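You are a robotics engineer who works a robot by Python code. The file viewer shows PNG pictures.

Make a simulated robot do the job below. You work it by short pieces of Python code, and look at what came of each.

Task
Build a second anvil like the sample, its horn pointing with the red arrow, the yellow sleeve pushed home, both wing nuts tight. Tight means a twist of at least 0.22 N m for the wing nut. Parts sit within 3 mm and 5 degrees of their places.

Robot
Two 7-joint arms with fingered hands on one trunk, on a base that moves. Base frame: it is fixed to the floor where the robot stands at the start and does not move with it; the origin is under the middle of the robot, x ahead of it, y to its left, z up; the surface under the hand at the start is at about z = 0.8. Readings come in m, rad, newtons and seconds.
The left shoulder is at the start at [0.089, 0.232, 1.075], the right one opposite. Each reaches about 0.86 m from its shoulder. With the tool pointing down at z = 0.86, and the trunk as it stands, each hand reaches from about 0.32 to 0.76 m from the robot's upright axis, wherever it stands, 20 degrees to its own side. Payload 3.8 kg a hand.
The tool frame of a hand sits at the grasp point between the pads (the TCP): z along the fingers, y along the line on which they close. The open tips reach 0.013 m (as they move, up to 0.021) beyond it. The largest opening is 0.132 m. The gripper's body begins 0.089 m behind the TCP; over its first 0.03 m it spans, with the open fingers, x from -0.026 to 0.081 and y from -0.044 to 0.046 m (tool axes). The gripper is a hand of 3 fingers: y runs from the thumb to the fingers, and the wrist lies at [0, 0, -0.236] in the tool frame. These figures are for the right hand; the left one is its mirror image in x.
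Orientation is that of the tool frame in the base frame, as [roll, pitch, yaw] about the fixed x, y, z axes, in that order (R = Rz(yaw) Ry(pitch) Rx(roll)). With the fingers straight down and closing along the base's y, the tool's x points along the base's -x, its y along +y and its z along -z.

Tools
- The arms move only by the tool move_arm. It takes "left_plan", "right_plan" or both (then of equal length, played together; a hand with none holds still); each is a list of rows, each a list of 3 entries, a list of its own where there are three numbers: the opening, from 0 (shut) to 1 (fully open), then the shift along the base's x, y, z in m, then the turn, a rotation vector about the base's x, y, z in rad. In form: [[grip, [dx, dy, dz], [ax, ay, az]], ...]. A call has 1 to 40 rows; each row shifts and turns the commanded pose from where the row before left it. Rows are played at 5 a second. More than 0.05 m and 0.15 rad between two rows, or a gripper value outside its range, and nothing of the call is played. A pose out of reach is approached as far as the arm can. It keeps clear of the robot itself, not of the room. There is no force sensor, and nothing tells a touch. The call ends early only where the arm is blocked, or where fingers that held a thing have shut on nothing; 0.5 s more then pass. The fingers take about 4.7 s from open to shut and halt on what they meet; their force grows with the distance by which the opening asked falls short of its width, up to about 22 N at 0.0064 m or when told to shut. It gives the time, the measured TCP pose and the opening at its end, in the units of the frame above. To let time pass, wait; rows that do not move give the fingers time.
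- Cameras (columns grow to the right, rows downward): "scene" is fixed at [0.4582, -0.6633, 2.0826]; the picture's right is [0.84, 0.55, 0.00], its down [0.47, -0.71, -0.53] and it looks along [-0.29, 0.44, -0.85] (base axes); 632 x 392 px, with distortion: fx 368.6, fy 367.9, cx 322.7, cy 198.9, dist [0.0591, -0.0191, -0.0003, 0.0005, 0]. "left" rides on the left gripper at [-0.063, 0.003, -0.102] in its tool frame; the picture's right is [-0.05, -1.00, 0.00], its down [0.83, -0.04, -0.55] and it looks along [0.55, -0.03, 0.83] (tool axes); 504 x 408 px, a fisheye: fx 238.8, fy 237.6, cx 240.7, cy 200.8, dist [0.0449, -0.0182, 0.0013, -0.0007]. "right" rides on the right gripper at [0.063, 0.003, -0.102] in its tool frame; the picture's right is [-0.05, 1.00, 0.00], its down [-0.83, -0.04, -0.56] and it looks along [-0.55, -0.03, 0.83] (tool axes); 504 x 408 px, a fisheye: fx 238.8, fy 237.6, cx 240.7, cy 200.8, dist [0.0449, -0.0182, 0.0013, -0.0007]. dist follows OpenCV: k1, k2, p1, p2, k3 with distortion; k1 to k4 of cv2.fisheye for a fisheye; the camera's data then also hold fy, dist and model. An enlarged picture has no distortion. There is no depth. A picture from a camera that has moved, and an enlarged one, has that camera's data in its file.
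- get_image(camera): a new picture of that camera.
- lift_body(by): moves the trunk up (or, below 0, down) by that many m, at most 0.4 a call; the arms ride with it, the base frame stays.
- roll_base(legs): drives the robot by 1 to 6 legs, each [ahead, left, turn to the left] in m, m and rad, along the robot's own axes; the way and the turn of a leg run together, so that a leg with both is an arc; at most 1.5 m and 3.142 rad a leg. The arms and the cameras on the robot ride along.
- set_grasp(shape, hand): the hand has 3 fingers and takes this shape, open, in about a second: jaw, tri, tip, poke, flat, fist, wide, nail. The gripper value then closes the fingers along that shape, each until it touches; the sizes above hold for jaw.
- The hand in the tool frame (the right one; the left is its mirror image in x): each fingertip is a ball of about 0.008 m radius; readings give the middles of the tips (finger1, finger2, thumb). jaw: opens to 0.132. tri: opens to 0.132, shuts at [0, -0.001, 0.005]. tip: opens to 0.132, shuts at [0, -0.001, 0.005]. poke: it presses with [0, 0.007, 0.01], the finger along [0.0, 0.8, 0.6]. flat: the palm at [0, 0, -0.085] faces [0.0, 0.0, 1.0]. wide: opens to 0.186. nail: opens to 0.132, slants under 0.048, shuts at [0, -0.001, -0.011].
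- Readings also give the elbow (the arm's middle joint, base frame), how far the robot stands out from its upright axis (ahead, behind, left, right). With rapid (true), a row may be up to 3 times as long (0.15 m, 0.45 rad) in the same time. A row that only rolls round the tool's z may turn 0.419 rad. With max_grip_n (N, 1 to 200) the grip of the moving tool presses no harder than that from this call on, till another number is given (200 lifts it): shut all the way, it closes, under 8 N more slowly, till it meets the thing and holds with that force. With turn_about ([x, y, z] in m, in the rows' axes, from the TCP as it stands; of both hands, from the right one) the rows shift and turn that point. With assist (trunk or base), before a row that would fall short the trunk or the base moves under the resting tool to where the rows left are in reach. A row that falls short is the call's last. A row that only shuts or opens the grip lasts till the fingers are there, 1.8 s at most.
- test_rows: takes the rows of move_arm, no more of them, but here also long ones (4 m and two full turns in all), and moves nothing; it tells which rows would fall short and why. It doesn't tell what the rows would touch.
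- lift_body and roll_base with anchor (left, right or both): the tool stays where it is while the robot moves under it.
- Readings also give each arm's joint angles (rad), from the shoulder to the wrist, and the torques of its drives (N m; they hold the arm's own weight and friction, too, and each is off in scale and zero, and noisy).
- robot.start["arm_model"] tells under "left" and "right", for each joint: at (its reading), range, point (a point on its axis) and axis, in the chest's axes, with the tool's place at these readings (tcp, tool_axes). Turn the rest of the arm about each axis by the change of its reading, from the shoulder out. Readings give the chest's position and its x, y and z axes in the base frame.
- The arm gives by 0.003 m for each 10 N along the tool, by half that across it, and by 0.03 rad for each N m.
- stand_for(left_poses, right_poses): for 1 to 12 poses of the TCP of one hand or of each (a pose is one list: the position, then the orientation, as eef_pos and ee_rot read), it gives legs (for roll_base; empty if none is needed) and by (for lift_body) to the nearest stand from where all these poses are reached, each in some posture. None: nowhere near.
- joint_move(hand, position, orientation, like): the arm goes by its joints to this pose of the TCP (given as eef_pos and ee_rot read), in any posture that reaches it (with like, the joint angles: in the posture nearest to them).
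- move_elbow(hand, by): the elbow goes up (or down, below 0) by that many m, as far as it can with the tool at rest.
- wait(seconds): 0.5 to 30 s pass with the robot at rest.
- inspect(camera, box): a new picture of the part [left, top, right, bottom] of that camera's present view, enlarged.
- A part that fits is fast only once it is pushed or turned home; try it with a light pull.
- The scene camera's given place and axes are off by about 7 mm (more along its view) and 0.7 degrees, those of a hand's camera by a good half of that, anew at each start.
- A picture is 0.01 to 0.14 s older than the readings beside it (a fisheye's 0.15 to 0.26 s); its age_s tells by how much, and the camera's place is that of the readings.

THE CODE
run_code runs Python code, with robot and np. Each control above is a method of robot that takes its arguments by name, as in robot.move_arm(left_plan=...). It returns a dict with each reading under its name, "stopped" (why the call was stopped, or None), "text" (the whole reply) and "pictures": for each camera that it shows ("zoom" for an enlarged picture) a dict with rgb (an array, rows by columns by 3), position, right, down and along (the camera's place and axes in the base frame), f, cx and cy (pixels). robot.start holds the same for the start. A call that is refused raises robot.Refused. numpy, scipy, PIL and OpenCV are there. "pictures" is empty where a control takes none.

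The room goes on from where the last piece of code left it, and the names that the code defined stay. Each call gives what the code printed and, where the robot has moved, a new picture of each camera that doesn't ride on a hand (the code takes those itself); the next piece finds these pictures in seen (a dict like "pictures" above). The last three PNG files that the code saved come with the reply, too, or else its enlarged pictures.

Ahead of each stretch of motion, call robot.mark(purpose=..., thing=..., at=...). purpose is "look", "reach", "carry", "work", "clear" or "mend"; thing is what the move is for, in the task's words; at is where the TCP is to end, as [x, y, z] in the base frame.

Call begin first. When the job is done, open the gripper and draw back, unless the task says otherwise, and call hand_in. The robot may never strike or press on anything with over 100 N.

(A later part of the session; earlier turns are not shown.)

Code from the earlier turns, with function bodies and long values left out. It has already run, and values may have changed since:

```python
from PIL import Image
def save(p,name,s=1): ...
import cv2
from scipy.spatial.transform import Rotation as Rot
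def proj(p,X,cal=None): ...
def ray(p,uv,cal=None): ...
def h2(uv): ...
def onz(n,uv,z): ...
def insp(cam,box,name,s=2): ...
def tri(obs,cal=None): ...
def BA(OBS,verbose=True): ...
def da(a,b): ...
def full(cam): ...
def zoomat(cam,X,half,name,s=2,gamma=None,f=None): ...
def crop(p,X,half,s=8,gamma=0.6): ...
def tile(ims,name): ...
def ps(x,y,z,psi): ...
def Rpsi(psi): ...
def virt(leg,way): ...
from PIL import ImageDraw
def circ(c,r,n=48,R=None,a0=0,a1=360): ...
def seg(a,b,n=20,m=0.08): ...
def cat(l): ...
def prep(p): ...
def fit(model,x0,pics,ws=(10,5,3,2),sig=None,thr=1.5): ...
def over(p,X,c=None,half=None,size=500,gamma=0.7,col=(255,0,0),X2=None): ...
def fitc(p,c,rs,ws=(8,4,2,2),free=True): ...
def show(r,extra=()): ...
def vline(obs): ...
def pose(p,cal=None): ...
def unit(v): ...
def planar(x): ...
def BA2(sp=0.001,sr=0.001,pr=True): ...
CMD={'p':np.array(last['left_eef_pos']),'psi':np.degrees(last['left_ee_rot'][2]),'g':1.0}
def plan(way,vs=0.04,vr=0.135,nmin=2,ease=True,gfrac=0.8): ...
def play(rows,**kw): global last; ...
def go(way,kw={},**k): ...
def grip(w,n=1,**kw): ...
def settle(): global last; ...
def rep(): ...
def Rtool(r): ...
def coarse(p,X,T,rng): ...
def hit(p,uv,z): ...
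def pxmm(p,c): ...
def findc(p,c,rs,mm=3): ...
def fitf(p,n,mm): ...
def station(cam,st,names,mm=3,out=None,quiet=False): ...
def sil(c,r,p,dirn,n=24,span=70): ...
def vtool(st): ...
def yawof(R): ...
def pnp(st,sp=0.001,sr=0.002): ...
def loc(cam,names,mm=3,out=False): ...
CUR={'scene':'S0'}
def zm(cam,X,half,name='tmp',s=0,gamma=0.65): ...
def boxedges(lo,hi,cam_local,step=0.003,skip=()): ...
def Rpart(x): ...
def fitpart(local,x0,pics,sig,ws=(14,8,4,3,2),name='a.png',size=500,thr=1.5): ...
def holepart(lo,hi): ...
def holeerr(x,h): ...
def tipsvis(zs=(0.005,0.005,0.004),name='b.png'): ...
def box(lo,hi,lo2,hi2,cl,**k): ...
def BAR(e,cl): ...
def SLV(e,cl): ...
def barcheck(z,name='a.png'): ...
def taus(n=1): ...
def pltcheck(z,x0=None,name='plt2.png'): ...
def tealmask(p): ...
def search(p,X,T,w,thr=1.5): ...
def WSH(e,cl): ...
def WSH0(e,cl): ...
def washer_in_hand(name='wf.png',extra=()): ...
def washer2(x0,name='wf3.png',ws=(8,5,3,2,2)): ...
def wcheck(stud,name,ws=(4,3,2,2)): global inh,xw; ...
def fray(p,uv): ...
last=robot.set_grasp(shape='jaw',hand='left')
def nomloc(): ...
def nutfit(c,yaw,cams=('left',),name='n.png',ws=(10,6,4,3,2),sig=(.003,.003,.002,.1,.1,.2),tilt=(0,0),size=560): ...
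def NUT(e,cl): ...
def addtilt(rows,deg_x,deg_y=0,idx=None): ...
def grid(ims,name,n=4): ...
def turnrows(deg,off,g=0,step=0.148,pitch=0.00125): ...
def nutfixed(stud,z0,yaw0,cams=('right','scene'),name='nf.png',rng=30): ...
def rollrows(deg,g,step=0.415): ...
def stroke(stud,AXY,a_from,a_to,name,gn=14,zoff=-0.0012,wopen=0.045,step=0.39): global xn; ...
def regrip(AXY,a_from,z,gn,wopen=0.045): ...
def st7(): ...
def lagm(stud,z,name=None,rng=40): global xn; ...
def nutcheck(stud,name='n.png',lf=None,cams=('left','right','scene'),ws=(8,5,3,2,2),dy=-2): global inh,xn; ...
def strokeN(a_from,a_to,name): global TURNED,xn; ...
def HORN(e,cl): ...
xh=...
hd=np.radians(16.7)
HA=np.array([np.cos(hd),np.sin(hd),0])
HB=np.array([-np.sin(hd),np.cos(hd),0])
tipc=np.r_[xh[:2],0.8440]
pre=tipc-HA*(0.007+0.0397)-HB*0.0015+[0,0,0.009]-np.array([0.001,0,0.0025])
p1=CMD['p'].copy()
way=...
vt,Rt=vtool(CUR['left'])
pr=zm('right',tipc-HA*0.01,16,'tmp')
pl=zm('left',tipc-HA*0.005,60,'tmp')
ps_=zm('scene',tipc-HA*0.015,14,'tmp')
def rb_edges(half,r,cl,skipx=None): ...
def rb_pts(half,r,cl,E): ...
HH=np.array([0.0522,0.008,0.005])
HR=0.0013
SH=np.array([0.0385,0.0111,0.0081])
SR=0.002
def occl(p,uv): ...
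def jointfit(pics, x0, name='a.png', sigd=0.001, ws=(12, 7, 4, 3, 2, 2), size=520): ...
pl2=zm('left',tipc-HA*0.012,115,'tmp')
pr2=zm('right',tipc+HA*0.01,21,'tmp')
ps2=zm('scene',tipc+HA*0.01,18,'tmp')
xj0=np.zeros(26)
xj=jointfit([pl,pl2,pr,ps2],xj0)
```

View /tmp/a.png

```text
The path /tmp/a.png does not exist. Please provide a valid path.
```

```python
import os; print(os.getcwd())
xa=jointfit([pl,pl2,pr2,pr],xj,name='j1.png')
xb_=jointfit([pl,pl2,ps_,ps2],xj,name='j2.png')
xj=jointfit([pl,pl2,pr,ps2],xj,name='j3.png')
```

```text
/workdir/runs/start0
q (0.1, 652, 657) horn [0.4633 0.2574 0.8434] [-0.02  0.11 16.88] 
 mouth mm [-7.43 -2.73  2.82] rpy [-0.52  0.14 -0.66] 
 dims [-0.1  -0.06  0.43 -0.02 -0.09] offL [-0.32 -0.59 -0.32] [ 0.03  0.06 -0.07] offS [ 0.39 -0.19 -0.05]
q (0.11, 845, 847) horn [0.4632 0.2574 0.8435] [-0.02  0.21 16.89] 
 mouth mm [-7.46 -2.75  2.73] rpy [-0.57  0.02 -0.65] 
 dims [-0.09 -0.01  0.34  0.   -0.09] offL [-0.25 -0.62 -0.61] [ 0.04  0.07 -0.09] offS [ 0.37 -0.21 -0.08]
q (0.09, 756, 760) horn [0.4632 0.2576 0.8433] [-0.04  0.19 16.9 ] 
 mouth mm [-7.46 -2.77  2.81] rpy [-0.61  0.09 -0.65] 
 dims [-0.03 -0.11  0.39  0.07 -0.15] offL [-0.43 -0.87 -1.  ] [ 0.08  0.07 -0.11] offS [ 0.36 -0.23 -0.05]
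at 306 s; pictures: none, as the robot has not moved
```

```python
hd=xj[5]; HA=np.array([np.cos(hd),np.sin(hd),0]); HB=np.array([-np.sin(hd),np.cos(hd),0]); tipc=xj[:3].copy()
tg_=CMD['p']+HA*0.005+HB*0.0023+[0,0,-0.0028]
go([(tg_,CMD['psi']+0.65)]); settle(); rep()
def measure(guess,name='a.png'):
    global xj,pl,pl2,pr,ps2
    loc('right',['ar1','ar2','nutF']); nomloc()
    pl=zm('left',tipc+HA*guess,60,'tmp'); pl2=zm('left',tipc+HA*(guess-0.005),115,'tmp'); pr=zm('right',tipc+HA*(guess-0.002),16,'tmp'); ps2=zm('scene',tipc+HA*0.015,18,'tmp')
    x0=xj.copy(); x0[6:9]=[guess,0,0]; x0[11]=0
    xj=jointfit([pl,pl2,pr,ps2],x0,name='j.png',sigd=2e-4,ws=(16,10,6,4,3,2))
    save({'rgb':np.array(Image.open('j.png'))},name)
measure(-0.0025)
```

```text
t 306.8 cmd [0.4222 0.2454 0.8477] 197.25 | read [0.4211, 0.2437, 0.851] [-3.14, 0.001, -2.841] 197.22 w 0.0196
  tips [[-0.0119, 0.018, 0.0044], [0.0116, 0.0178, 0.0052], [0.0, -0.0175, 0.0041]] q [2.503, 2.014, -2.056, 2.468, -1.471, 1.389, -0.129] tau [6.47, -4.8, 6.61, -1.41, 0.01, -0.09, 0.03] elbow [0.2732, 0.4962, 1.1356] chest [0.0636, -0.0138, 1.0576]
pnp R49 3 [-0.26 -0.2   0.63 -0.12 -0.11  0.84] max 0.6
q (0.11, 726, 740) horn [0.4643 0.2581 0.8432] [-0.06  0.16 16.87] 
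 mouth mm [-2.38  0.48 -0.23] rpy [ 2.39  0.05 -0.18] 
 dims [ 0.   -0.14  0.4   0.23 -0.48] offL [-2.44 -1.62 -1.36] [ 0.18 -0.07 -0.08] offS [-0.01 -0.48 -0.03]
at 307 s; pictures: scene
```

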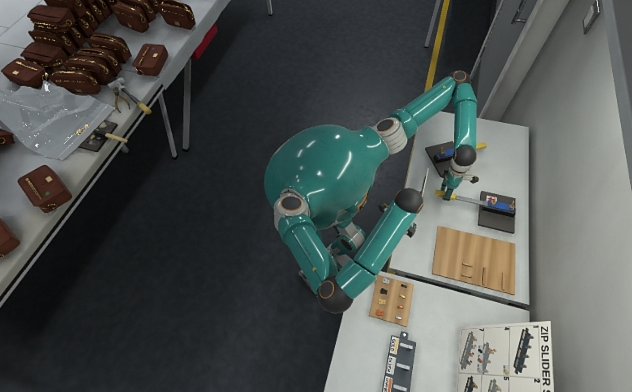

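```python
J=np.array(Image.open('j.png')); print(J.shape)
save({'rgb':J[:,:1040]},'a.png'); save({'rgb':J[:,1040:]},'b.png')
pz=zm('left',tipc,30,'tmp'); save(pz,'c.png',2)
```

```text
(520, 2404, 3)
at 307 s; pictures: a.png, b.png, c.png
```

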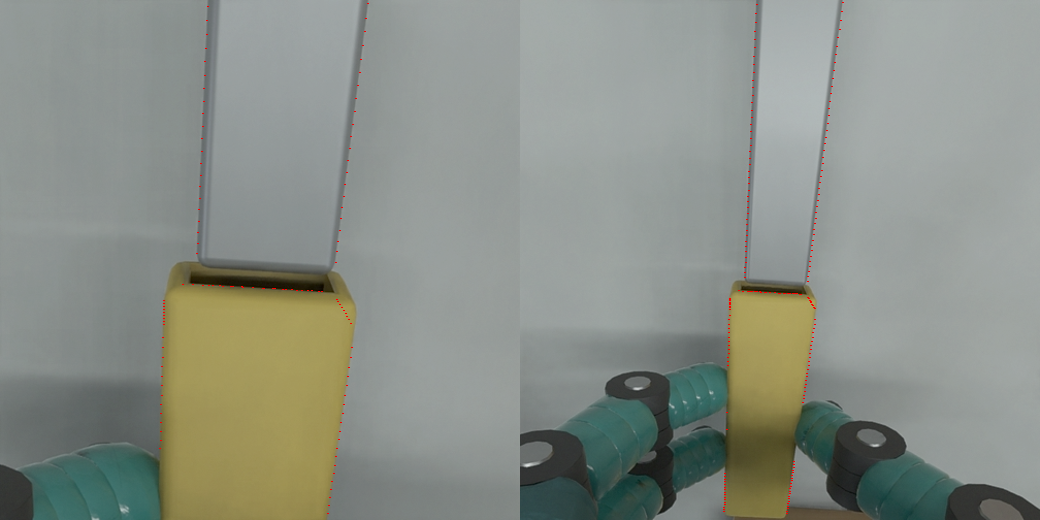

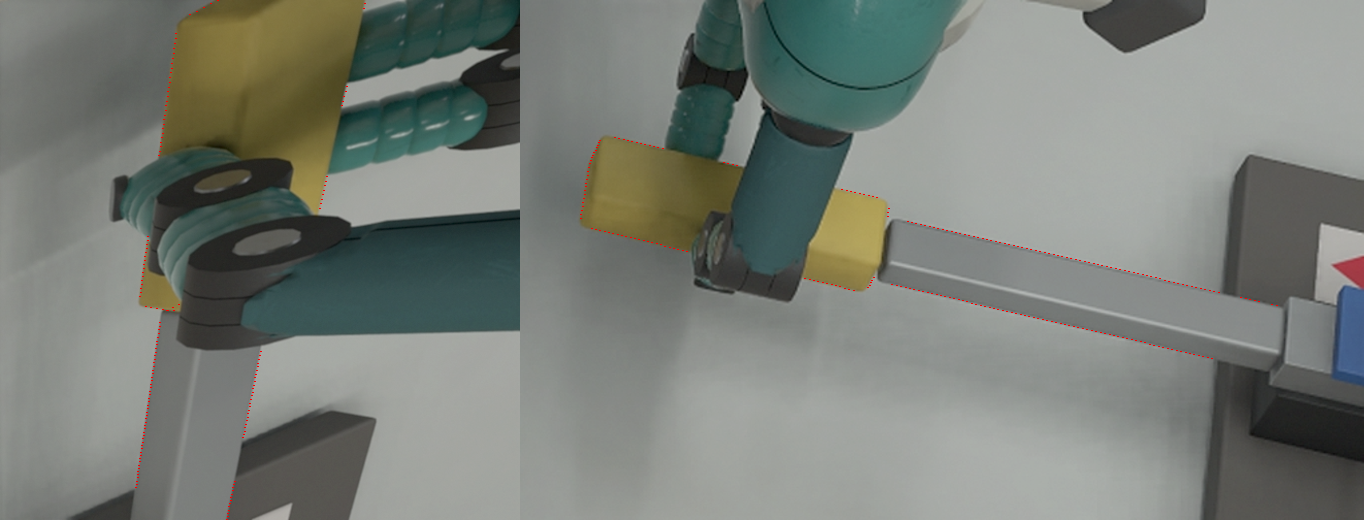

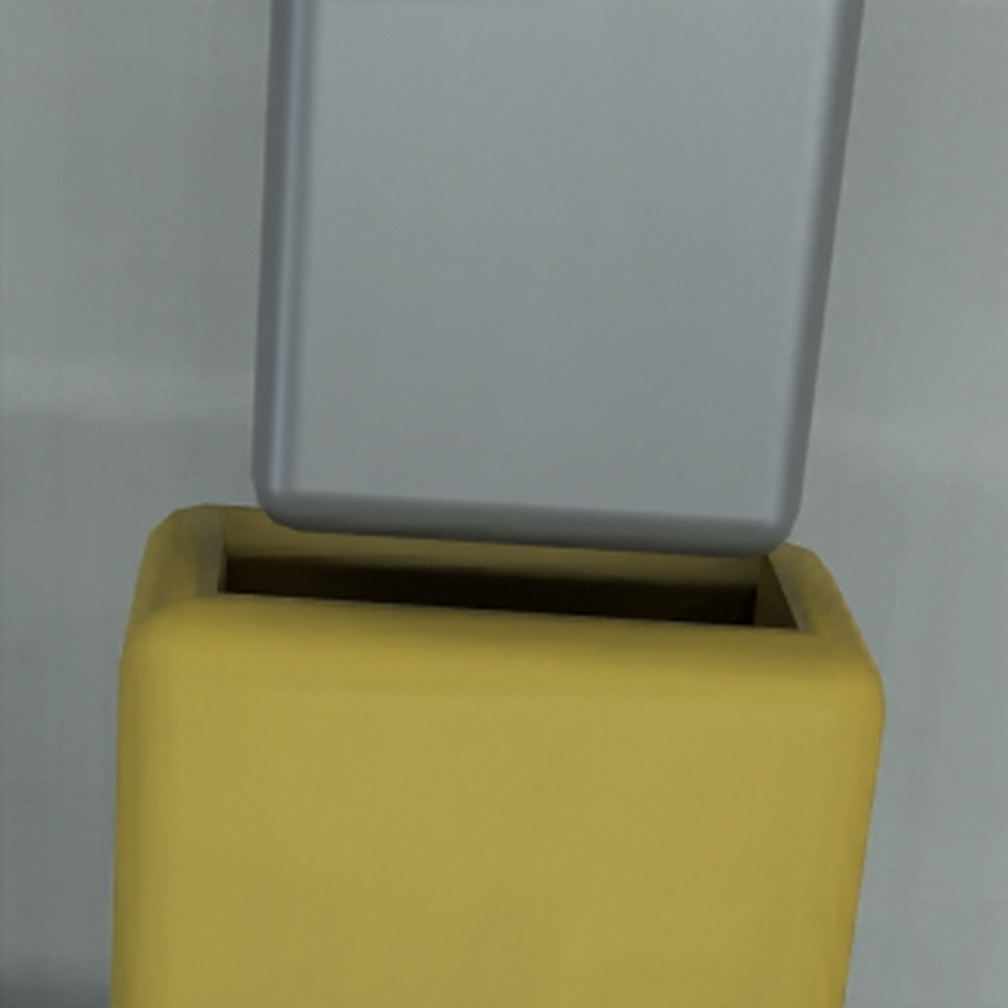

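```python
PIN0=CMD['p'].copy()+HA*0.0024-HB*0.0003+[0,0,0.0001]   # command at which the mouth is at the tip
robot.mark(purpose='work',thing='yellow sleeve',at=[float(v) for v in PIN0+HA*0.074])
go([(PIN0,CMD['psi']+0.1),(PIN0+HA*0.007,CMD['psi']+0.1)],vs=0.003); settle(); rep()
nomloc()
pz=zm('left',tipc,60,'tmp'); save(pz,'c.png',2)
ps_=zm('scene',tipc,14,'tmp'); save(ps_,'b.png')
```

```text
t 308.8 cmd [0.4313 0.2478 0.8478] 197.35 | read [0.4323, 0.248, 0.8493] [-3.14, 0.001, -2.841] 197.22 w 0.0196
  tips [[-0.0119, 0.018, 0.0044], [0.0116, 0.0178, 0.0052], [0.0, -0.0175, 0.0041]] q [2.494, 2.004, -2.053, 2.431, -1.466, 1.384, -0.159] tau [6.33, -4.87, 6.69, -1.56, 0.02, -0.01, 0.03] elbow [0.2755, 0.4981, 1.1379] chest [0.0636, -0.0138, 1.0576]
at 309 s; pictures: scene, c.png, b.png
```

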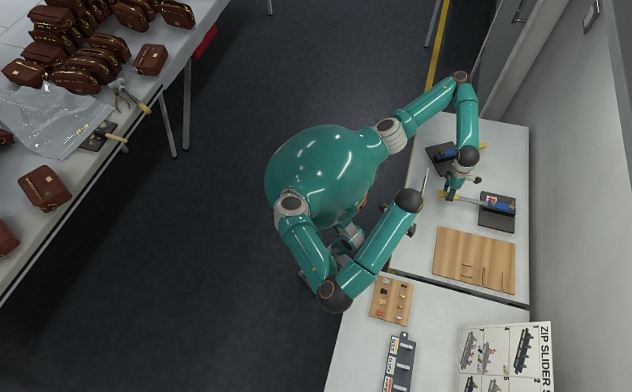

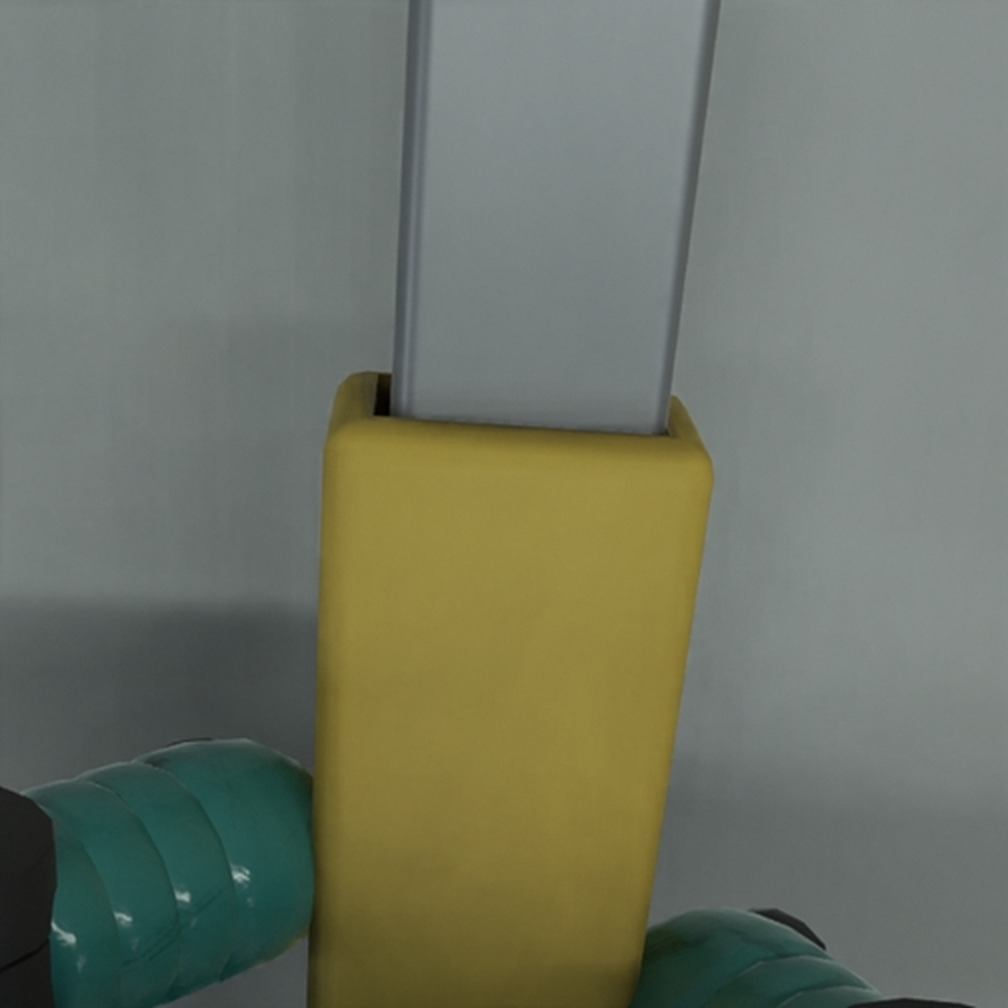

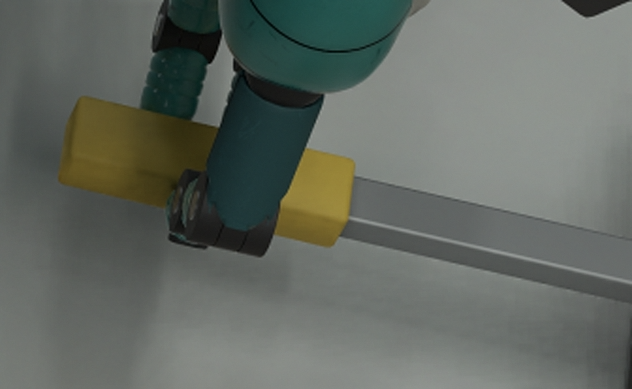

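```python
PIN0=PIN0-HB*0.0005
go([(PIN0+HA*0.055,CMD['psi']-0.1)],vs=0.009); settle(); rep()
measure(0.055)
J=np.array(Image.open('j.png'))
save({'rgb':J[:,:1040]},'a.png'); save({'rgb':J[:,1040:]},'b.png')
```

```text
t 310.9 cmd [0.4774 0.2613 0.8478] 197.25 | read [0.4782, 0.2607, 0.8493] [-3.14, 0.001, -2.841] 197.22 w 0.0192
  tips [[-0.0119, 0.018, 0.0044], [0.0116, 0.0178, 0.0052], [0.0, -0.0175, 0.0041]] q [2.456, 1.936, -2.042, 2.26, -1.436, 1.353, -0.278] tau [8.45, -3.69, 7.36, -1.63, -0.01, -0.13, 0.02] elbow [0.2943, 0.4881, 1.1456] chest [0.0636, -0.0138, 1.0576]
R50 ar1 [4.34 0.61] dr 0.0 (0.0, 2, 2) BAD
pnp R50 2 [-0.56 -0.75  1.22 -1.36 -1.73  2.09] max 1.2
q (0.11, 527, 550) horn [0.4644 0.2578 0.8435] [-0.06  0.15 16.63] 
 mouth mm [54.68 -0.58  0.32] rpy [ 1.97 -1.15 -0.16] 
 dims [-0.32  0.32  0.32  0.29 -0.54] offL [-2.92 -2.42 -1.65] [0.29 0.44 0.12] offS [ 0.28 -0.05  0.03]
at 311 s; pictures: scene, a.png, b.png
```

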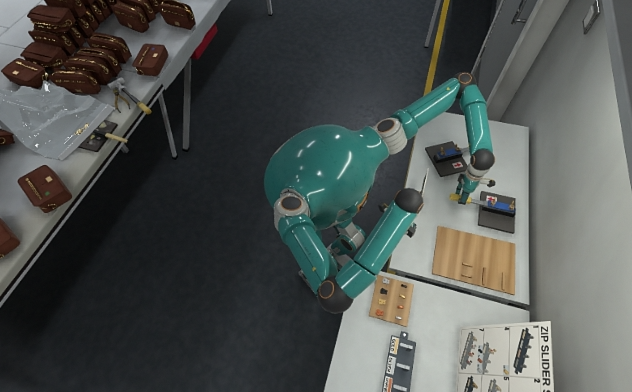

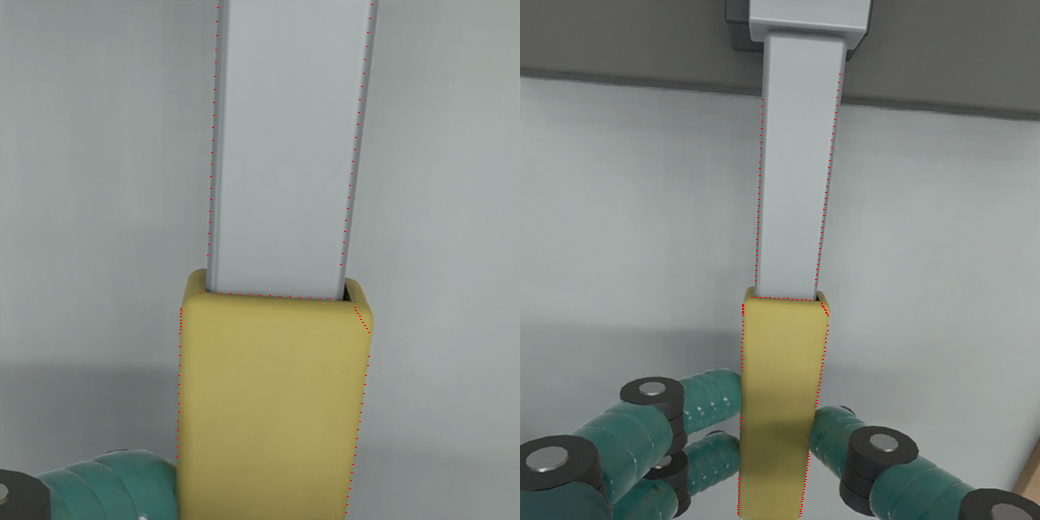

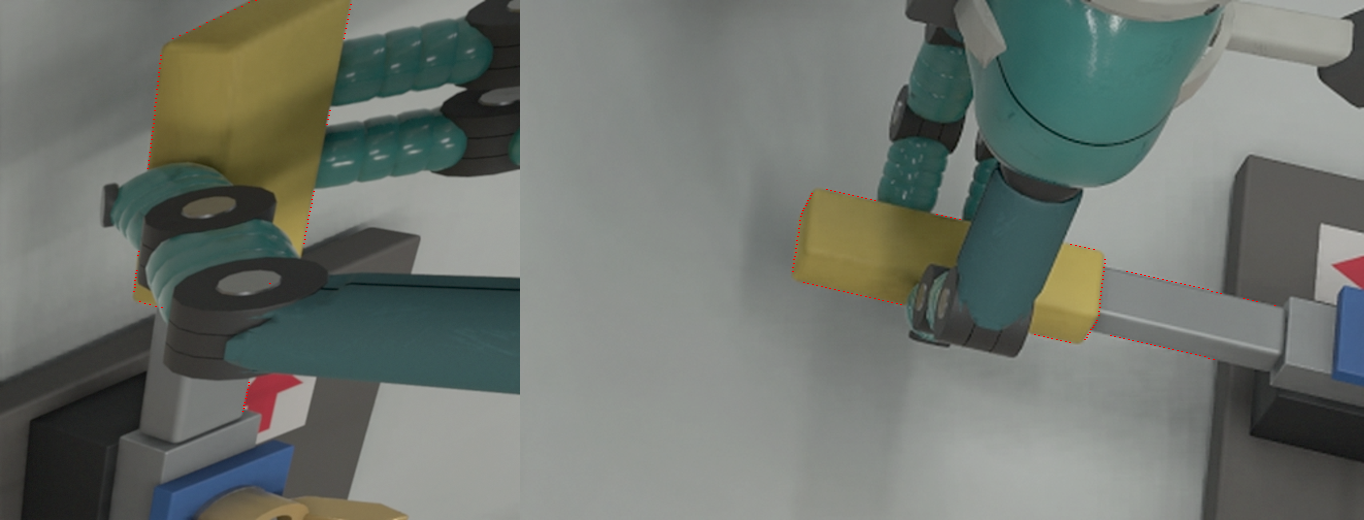

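```python
AM=robot.start['arm_model']['left']
print(AM.keys() if isinstance(AM,dict) else type(AM))
def jac(q):
    js=AM['joints']; Rm=np.eye(3); t=np.zeros(3); ax_=[];pt_=[]
    for j,qq in zip(js,q):
        a=Rm@np.array(j['axis']); p=Rm@np.array(j['point'])+t; ax_.append(a); pt_.append(p)
        Rj=Rot.from_rotvec(a*(qq-j['at'])).as_matrix(); Rm=Rj@Rm; t=Rj@(t-p)+p
    tcp=Rm@np.array(AM['tcp'])+t; C=np.array(last['chest axes']).T
    return np.array([np.r_[C@np.cross(a,tcp-p),C@a] for a,p in zip(ax_,pt_)])
TAU0=np.array(last['left_joint torques'])
def force():
    Jt=jac(last['left_joint angles']); d=np.array(last['left_joint torques'])-TAU0
    w=1/np.array([.6,.6,.4,.25,.08,.08,.08])
    F=np.linalg.lstsq(Jt[:,:3]*w[:,None],d*w,rcond=None)[0]
    print('depth cmd %.1f read %.1f  F along %.1f side %.1f up %.1f'%((CMD['p']-PIN0)@HA*1000,(np.array(last['left_eef_pos'])-PIN0)@HA*1000,F@HA,F@HB,F[2]),'w',last['left_width'])
    return F@HA
force()
PIN0=PIN0+HB*0.0006
go([(PIN0+HA*0.072,CMD['psi'])],vs=0.004,kw=dict(max_grip_n=200)); rep(); force()
```

```text
dict_keys(['at', 'range', 'point', 'axis', 'slides', 'tcp', 'tool_axes'])
Traceback (most recent call last):
  File "code127", line 17, in <module>
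    force()
    ~~~~~^^
  File "code127", line 12, in force
    Jt=jac(last['left_joint angles']); d=np.array(last['left_joint torques'])-TAU0
  File "code127", line 4, in jac
    js=AM['joints']; Rm=np.eye(3); t=np.zeros(3); ax_=[];pt_=[]
       ~~^^^^^^^^^^
KeyError: 'joints'
at 311 s; pictures: none, as the robot has not moved
```

```python
AM=dict(AM); AM['joints']=[dict(at=a,point=p_,axis=x_) for a,p_,x_ in zip(AM['at'],AM['point'],AM['axis'])]
force()
PIN0=PIN0+HB*0.0006
go([(PIN0+HA*0.072,CMD['psi'])],vs=0.004,kw=dict(max_grip_n=200)); rep(); force()
def gap(name='a.png'):
    nomloc(); vt,Rt=vtool(CUR['left'])
    p=zm('left',np.r_[vt[:2],0.848]+HA*0.035,125,'tmp'); save(p,name,2); return p
pg=gap()
ps_=zm('scene',tipc+HA*0.06,18,'tmp'); save(ps_,'b.png',2)
```

```text
depth cmd 55.0 read 55.6  F along 0.0 side 0.0 up 0.0 w 0.0192
t 312.4 cmd [0.4935 0.2668 0.8478] 197.25 | read [0.494, 0.2655, 0.8491] [-3.14, -0.001, -2.841] 197.22 w 0.0187
  tips [[-0.0119, 0.0168, 0.0052], [0.0119, 0.0177, 0.005], [0.0, -0.0157, 0.0035]] q [2.44, 1.911, -2.039, 2.194, -1.424, 1.344, -0.326] tau [7.77, -3.17, 7.6, -2.16, -0.15, 0.08, -0.04] elbow [0.2976, 0.4864, 1.1484] chest [0.0636, -0.0139, 1.0576]
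depth cmd 72.0 read 72.1  F along 0.4 side 1.1 up 0.7 w 0.0187
at 312 s; pictures: scene, a.png, b.png
```

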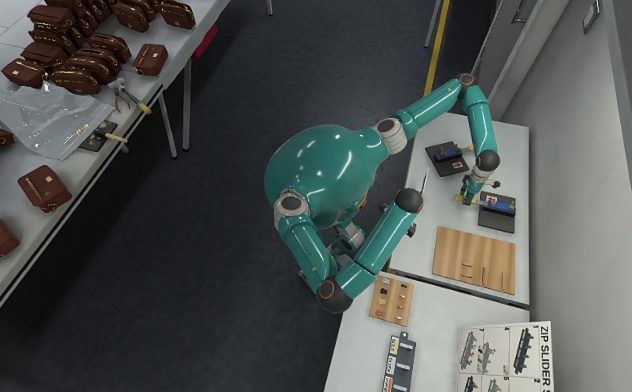

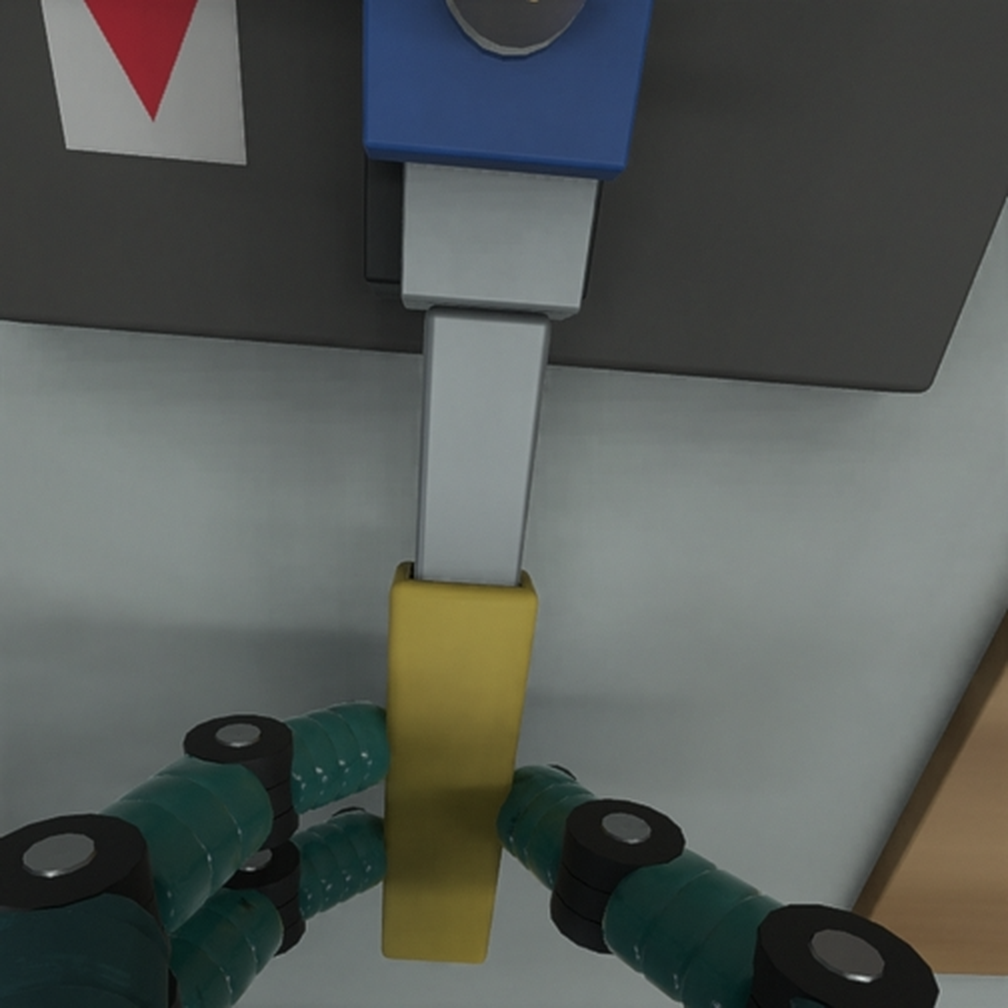

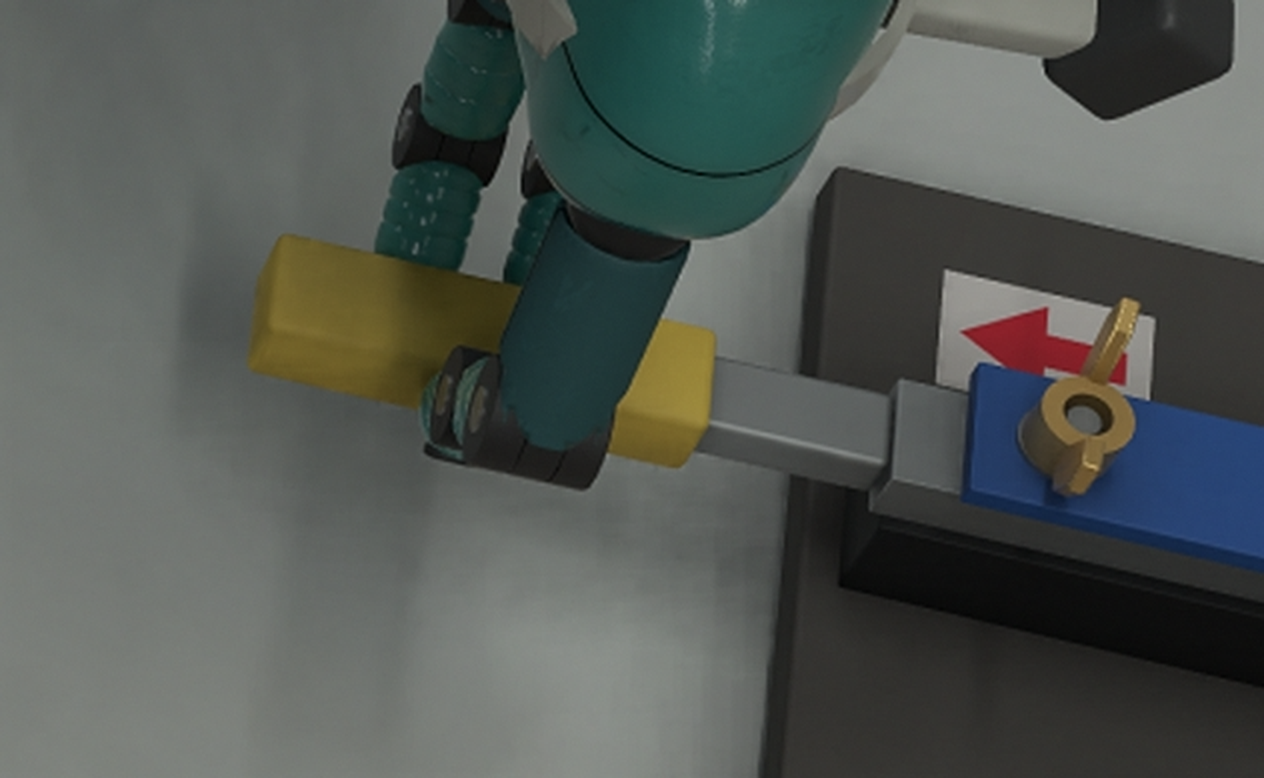

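```python
REF=ps_['rgb'].copy()
def shift(im,box):
    l,t,r_,b_=box; T=REF[t:b_,l:r_].astype(np.float32); m=14
    S=im[t-m:b_+m,l-m:r_+m].astype(np.float32)
    c=cv2.matchTemplate(S,T,cv2.TM_CCOEFF_NORMED); v,u=np.unravel_index(c.argmax(),c.shape)
    du=dv=0
    if 0<u<2*m: du=0.5*(c[v,u-1]-c[v,u+1])/(c[v,u-1]-2*c[v,u]+c[v,u+1])
    if 0<v<2*m: dv=0.5*(c[v-1,u]-c[v+1,u])/(c[v-1,u]-2*c[v,u]+c[v+1,u])
    return (np.array([u+du-m,v+dv-m])*1540/ps_['f']).round(2)
def watch():
    p=zm('scene',tipc+HA*0.06,18,'tmp'); im=p['rgb']
    a,b,c=shift(im,(115,105,170,195)),shift(im,(395,70,520,180)),shift(im,(425,180,580,280))
    print('  moved mm: sleeve',a,'plate',b,'bar',c); return p,a,b
for dep in (0.0745,0.0765,0.078):
    d=PIN0+HA*dep-CMD['p']
    play([[0,list(d),[0,0,0]]]); F=force(); p,a,b=watch()
    if F>15 or np.linalg.norm(b)>0.7: break
rep(); save(p,'b.png',2); pg=gap()
```

```text
depth cmd 74.5 read 74.1  F along 3.8 side 0.4 up 1.2 w 0.0187
  moved mm: sleeve [1.98 0.38] plate [0.06 0.02] bar [ 0. -0.]
depth cmd 76.5 read 74.3  F along 6.7 side -0.0 up 1.0 w 0.0187
  moved mm: sleeve [2.29 0.48] plate [0.07 0.03] bar [0. 0.]
depth cmd 78.0 read 74.5  F along 8.8 side 2.3 up 3.4 w 0.0188
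  moved mm: sleeve [2.31 0.43] plate [0.07 0.03] bar [ 0.01 -0.  ]
t 313.7 cmd [0.4992 0.2685 0.8478] 197.25 | read [0.496, 0.267, 0.8498] [-3.141, -0.007, -2.842] 197.17 w 0.0188
  tips [[-0.0119, 0.0168, 0.0052], [0.0119, 0.0177, 0.005], [0.0, -0.0157, 0.0035]] q [2.435, 1.906, -2.037, 2.178, -1.414, 1.344, -0.339] tau [9.94, -2.64, 9.37, -4.97, -2.1, -0.32, -0.04] elbow [0.2995, 0.4837, 1.1486] chest [0.0647, -0.0133, 1.0577]
at 314 s; pictures: scene, b.png, a.png
```

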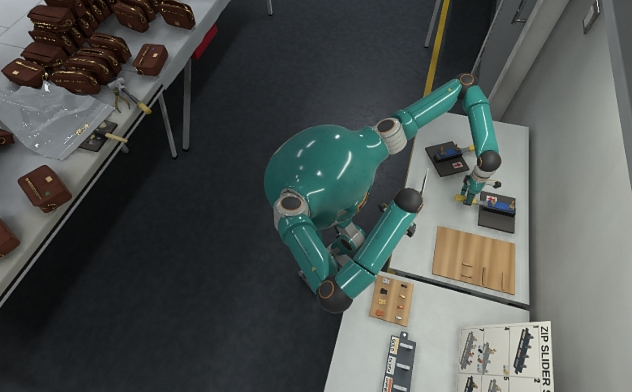

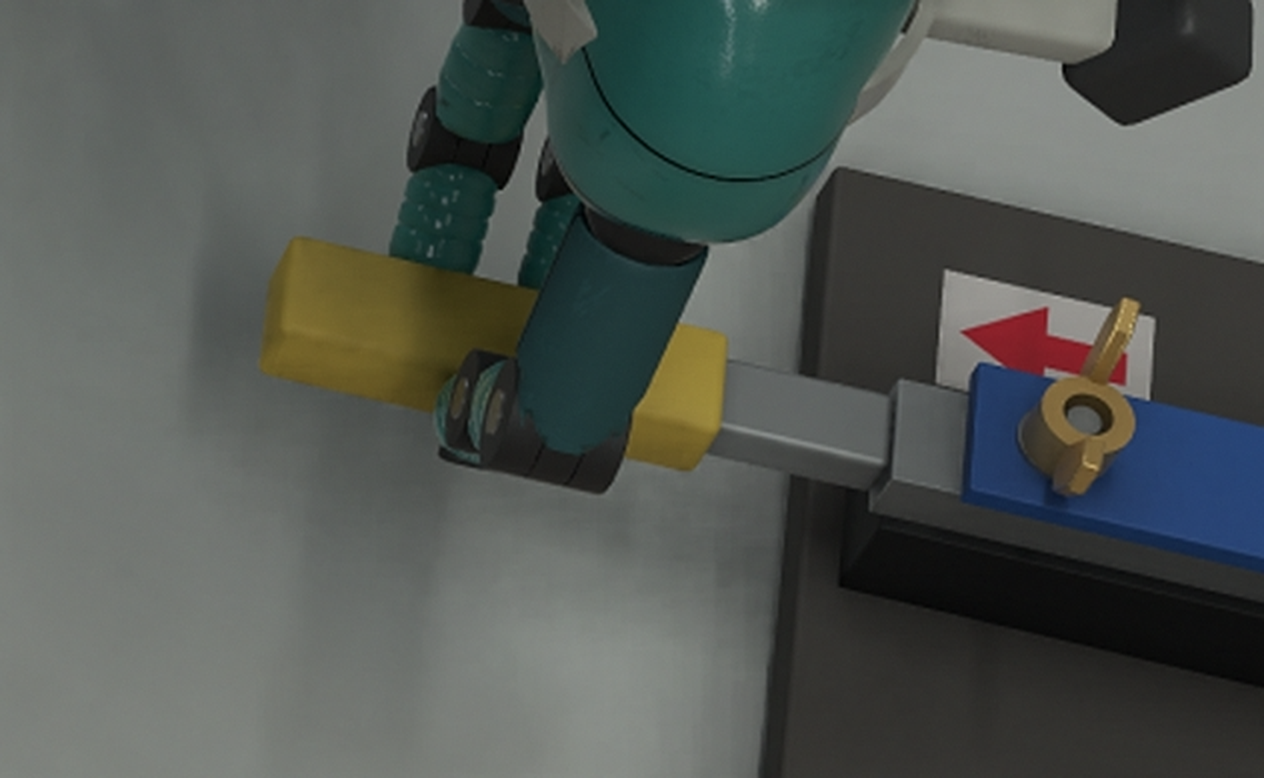

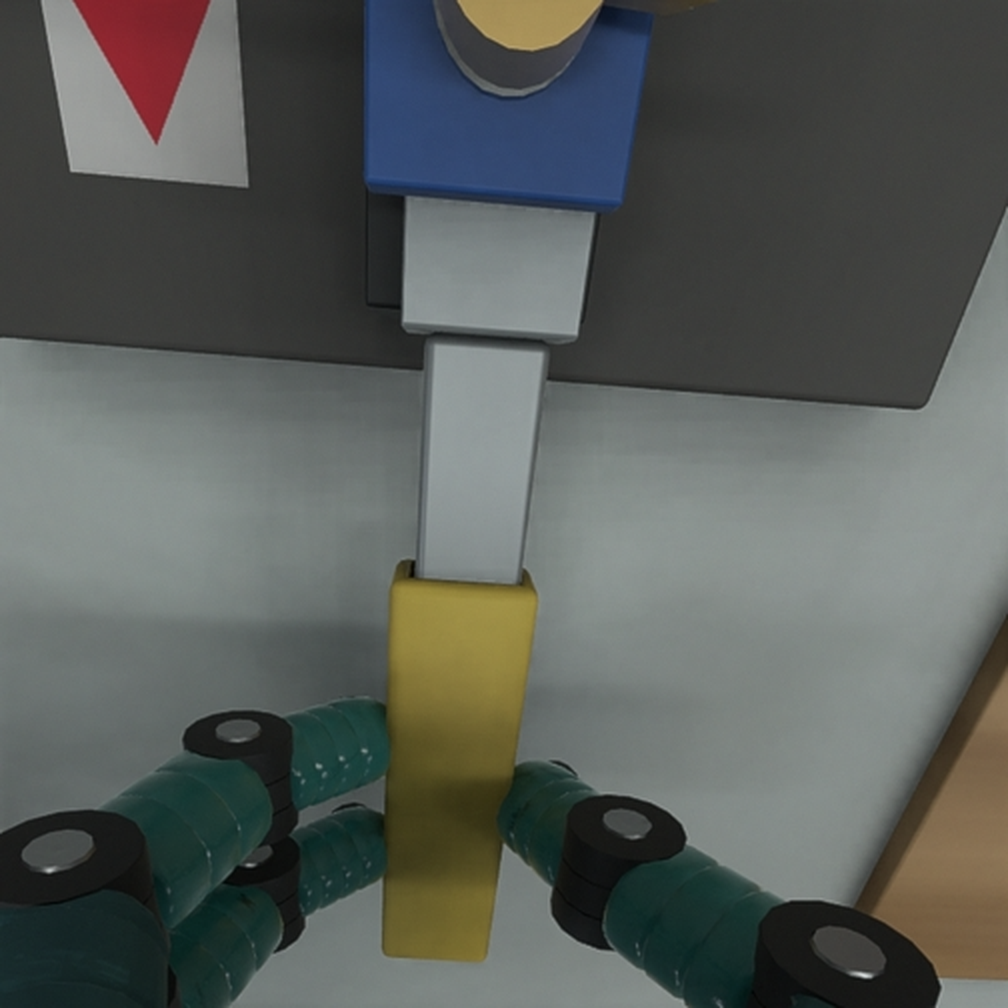

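```python
for dep in (0.080,0.082):
    d=PIN0+HA*dep-CMD['p']
    play([[0,list(d),[0,0,0]]]); F=force(); p,a,b=watch()
    if F>18 or np.linalg.norm(b)>0.7: break
rep()
```

```text
depth cmd 80.0 read 75.0  F along 11.4 side 0.1 up 2.2 w 0.0188
  moved mm: sleeve [2.32 0.41] plate [0.08 0.03] bar [ 0.01 -0.  ]
depth cmd 82.0 read 75.3  F along 15.3 side 0.2 up 3.8 w 0.0188
  moved mm: sleeve [2.36 0.4 ] plate [0.07 0.03] bar [0.01 0.  ]
t 314.4 cmd [0.503  0.2697 0.8478] 197.25 | read [0.497, 0.2665, 0.8501] [3.141, -0.012, -2.84] 197.28 w 0.0188
  tips [[-0.0119, 0.0168, 0.0052], [0.0119, 0.0177, 0.005], [0.0, -0.0157, 0.0035]] q [2.431, 1.899, -2.037, 2.169, -1.408, 1.344, -0.346] tau [11.77, -3.57, 10.83, -7.0, -3.31, -1.31, -0.05] elbow [0.3027, 0.4864, 1.148] chest [0.064, -0.0133, 1.0578]
at 314 s; pictures: scene, 1475_zoom.png, 1477_zoom.png
```

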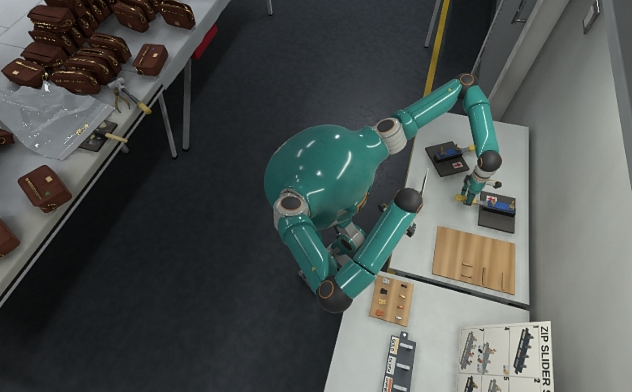

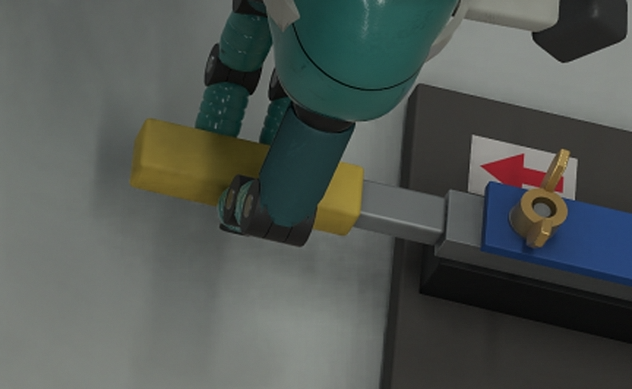

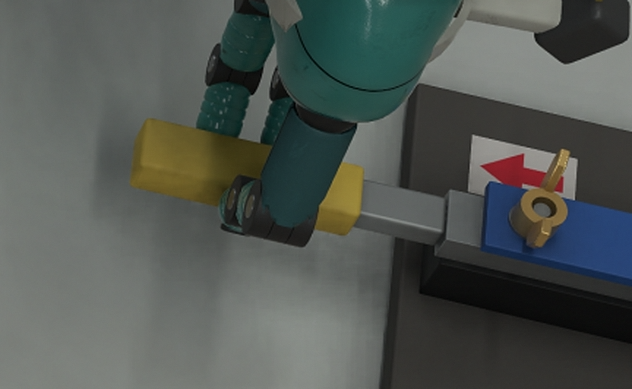

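```python
robot.mark(purpose='work',thing='yellow sleeve (light pull)',at=[float(v) for v in PIN0+HA*0.0725])
d=PIN0+HA*0.0725-CMD['p']
play([[0,list(d*0.6),[0,0,0]],[0,list(d*0.4),[0,0,0]]]); F=force(); p,a,b=watch(); rep()
```

```text
depth cmd 72.5 read 73.1  F along -0.4 side 2.0 up 1.9 w 0.0188
  moved mm: sleeve [2.26 0.43] plate [0.08 0.03] bar [ 0.01 -0.  ]
t 315.1 cmd [0.4939 0.2669 0.8478] 197.25 | read [0.4946, 0.2669, 0.8498] [-3.141, 0.0, -2.842] 197.17 w 0.0188
  tips [[-0.0119, 0.0168, 0.0052], [0.0119, 0.0177, 0.005], [0.0006, -0.0163, 0.0041]] q [2.431, 1.913, -2.026, 2.192, -1.422, 1.346, -0.328] tau [8.47, -3.45, 7.43, -1.77, -0.09, 0.35, 0.05] elbow [0.2991, 0.4865, 1.1485] chest [0.0648, -0.0144, 1.0572]
at 315 s; pictures: scene, 1480_zoom.png
```

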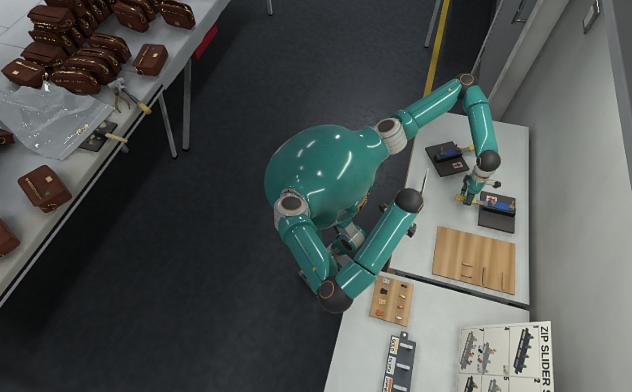

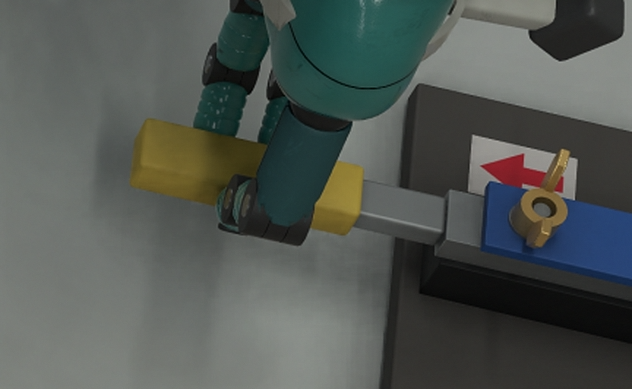

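```python
d=PIN0+HA*0.0707-CMD['p']
play([[0,list(d),[0,0,0]]]); F=force(); p,a,b=watch(); rep()
```

```text
depth cmd 70.7 read 71.4  F along -0.8 side 2.1 up 0.4 w 0.0188
  moved mm: sleeve [ 0.28 -0.34] plate [-0.01 -0.01] bar [ 0.01 -0.  ]
t 315.5 cmd [0.4922 0.2664 0.8478] 197.25 | read [0.4935, 0.2647, 0.8492] [-3.141, 0.0, -2.842] 197.17 w 0.0188
  tips [[-0.0119, 0.0168, 0.0052], [0.0119, 0.0177, 0.005], [0.0, -0.0159, 0.0036]] q [2.429, 1.915, -2.026, 2.199, -1.424, 1.346, -0.325] tau [7.46, -2.89, 7.19, -1.49, -0.01, 0.4, 0.04] elbow [0.3009, 0.4858, 1.1483] chest [0.0644, -0.0145, 1.0573]
at 316 s; pictures: scene, 1483_zoom.png
```

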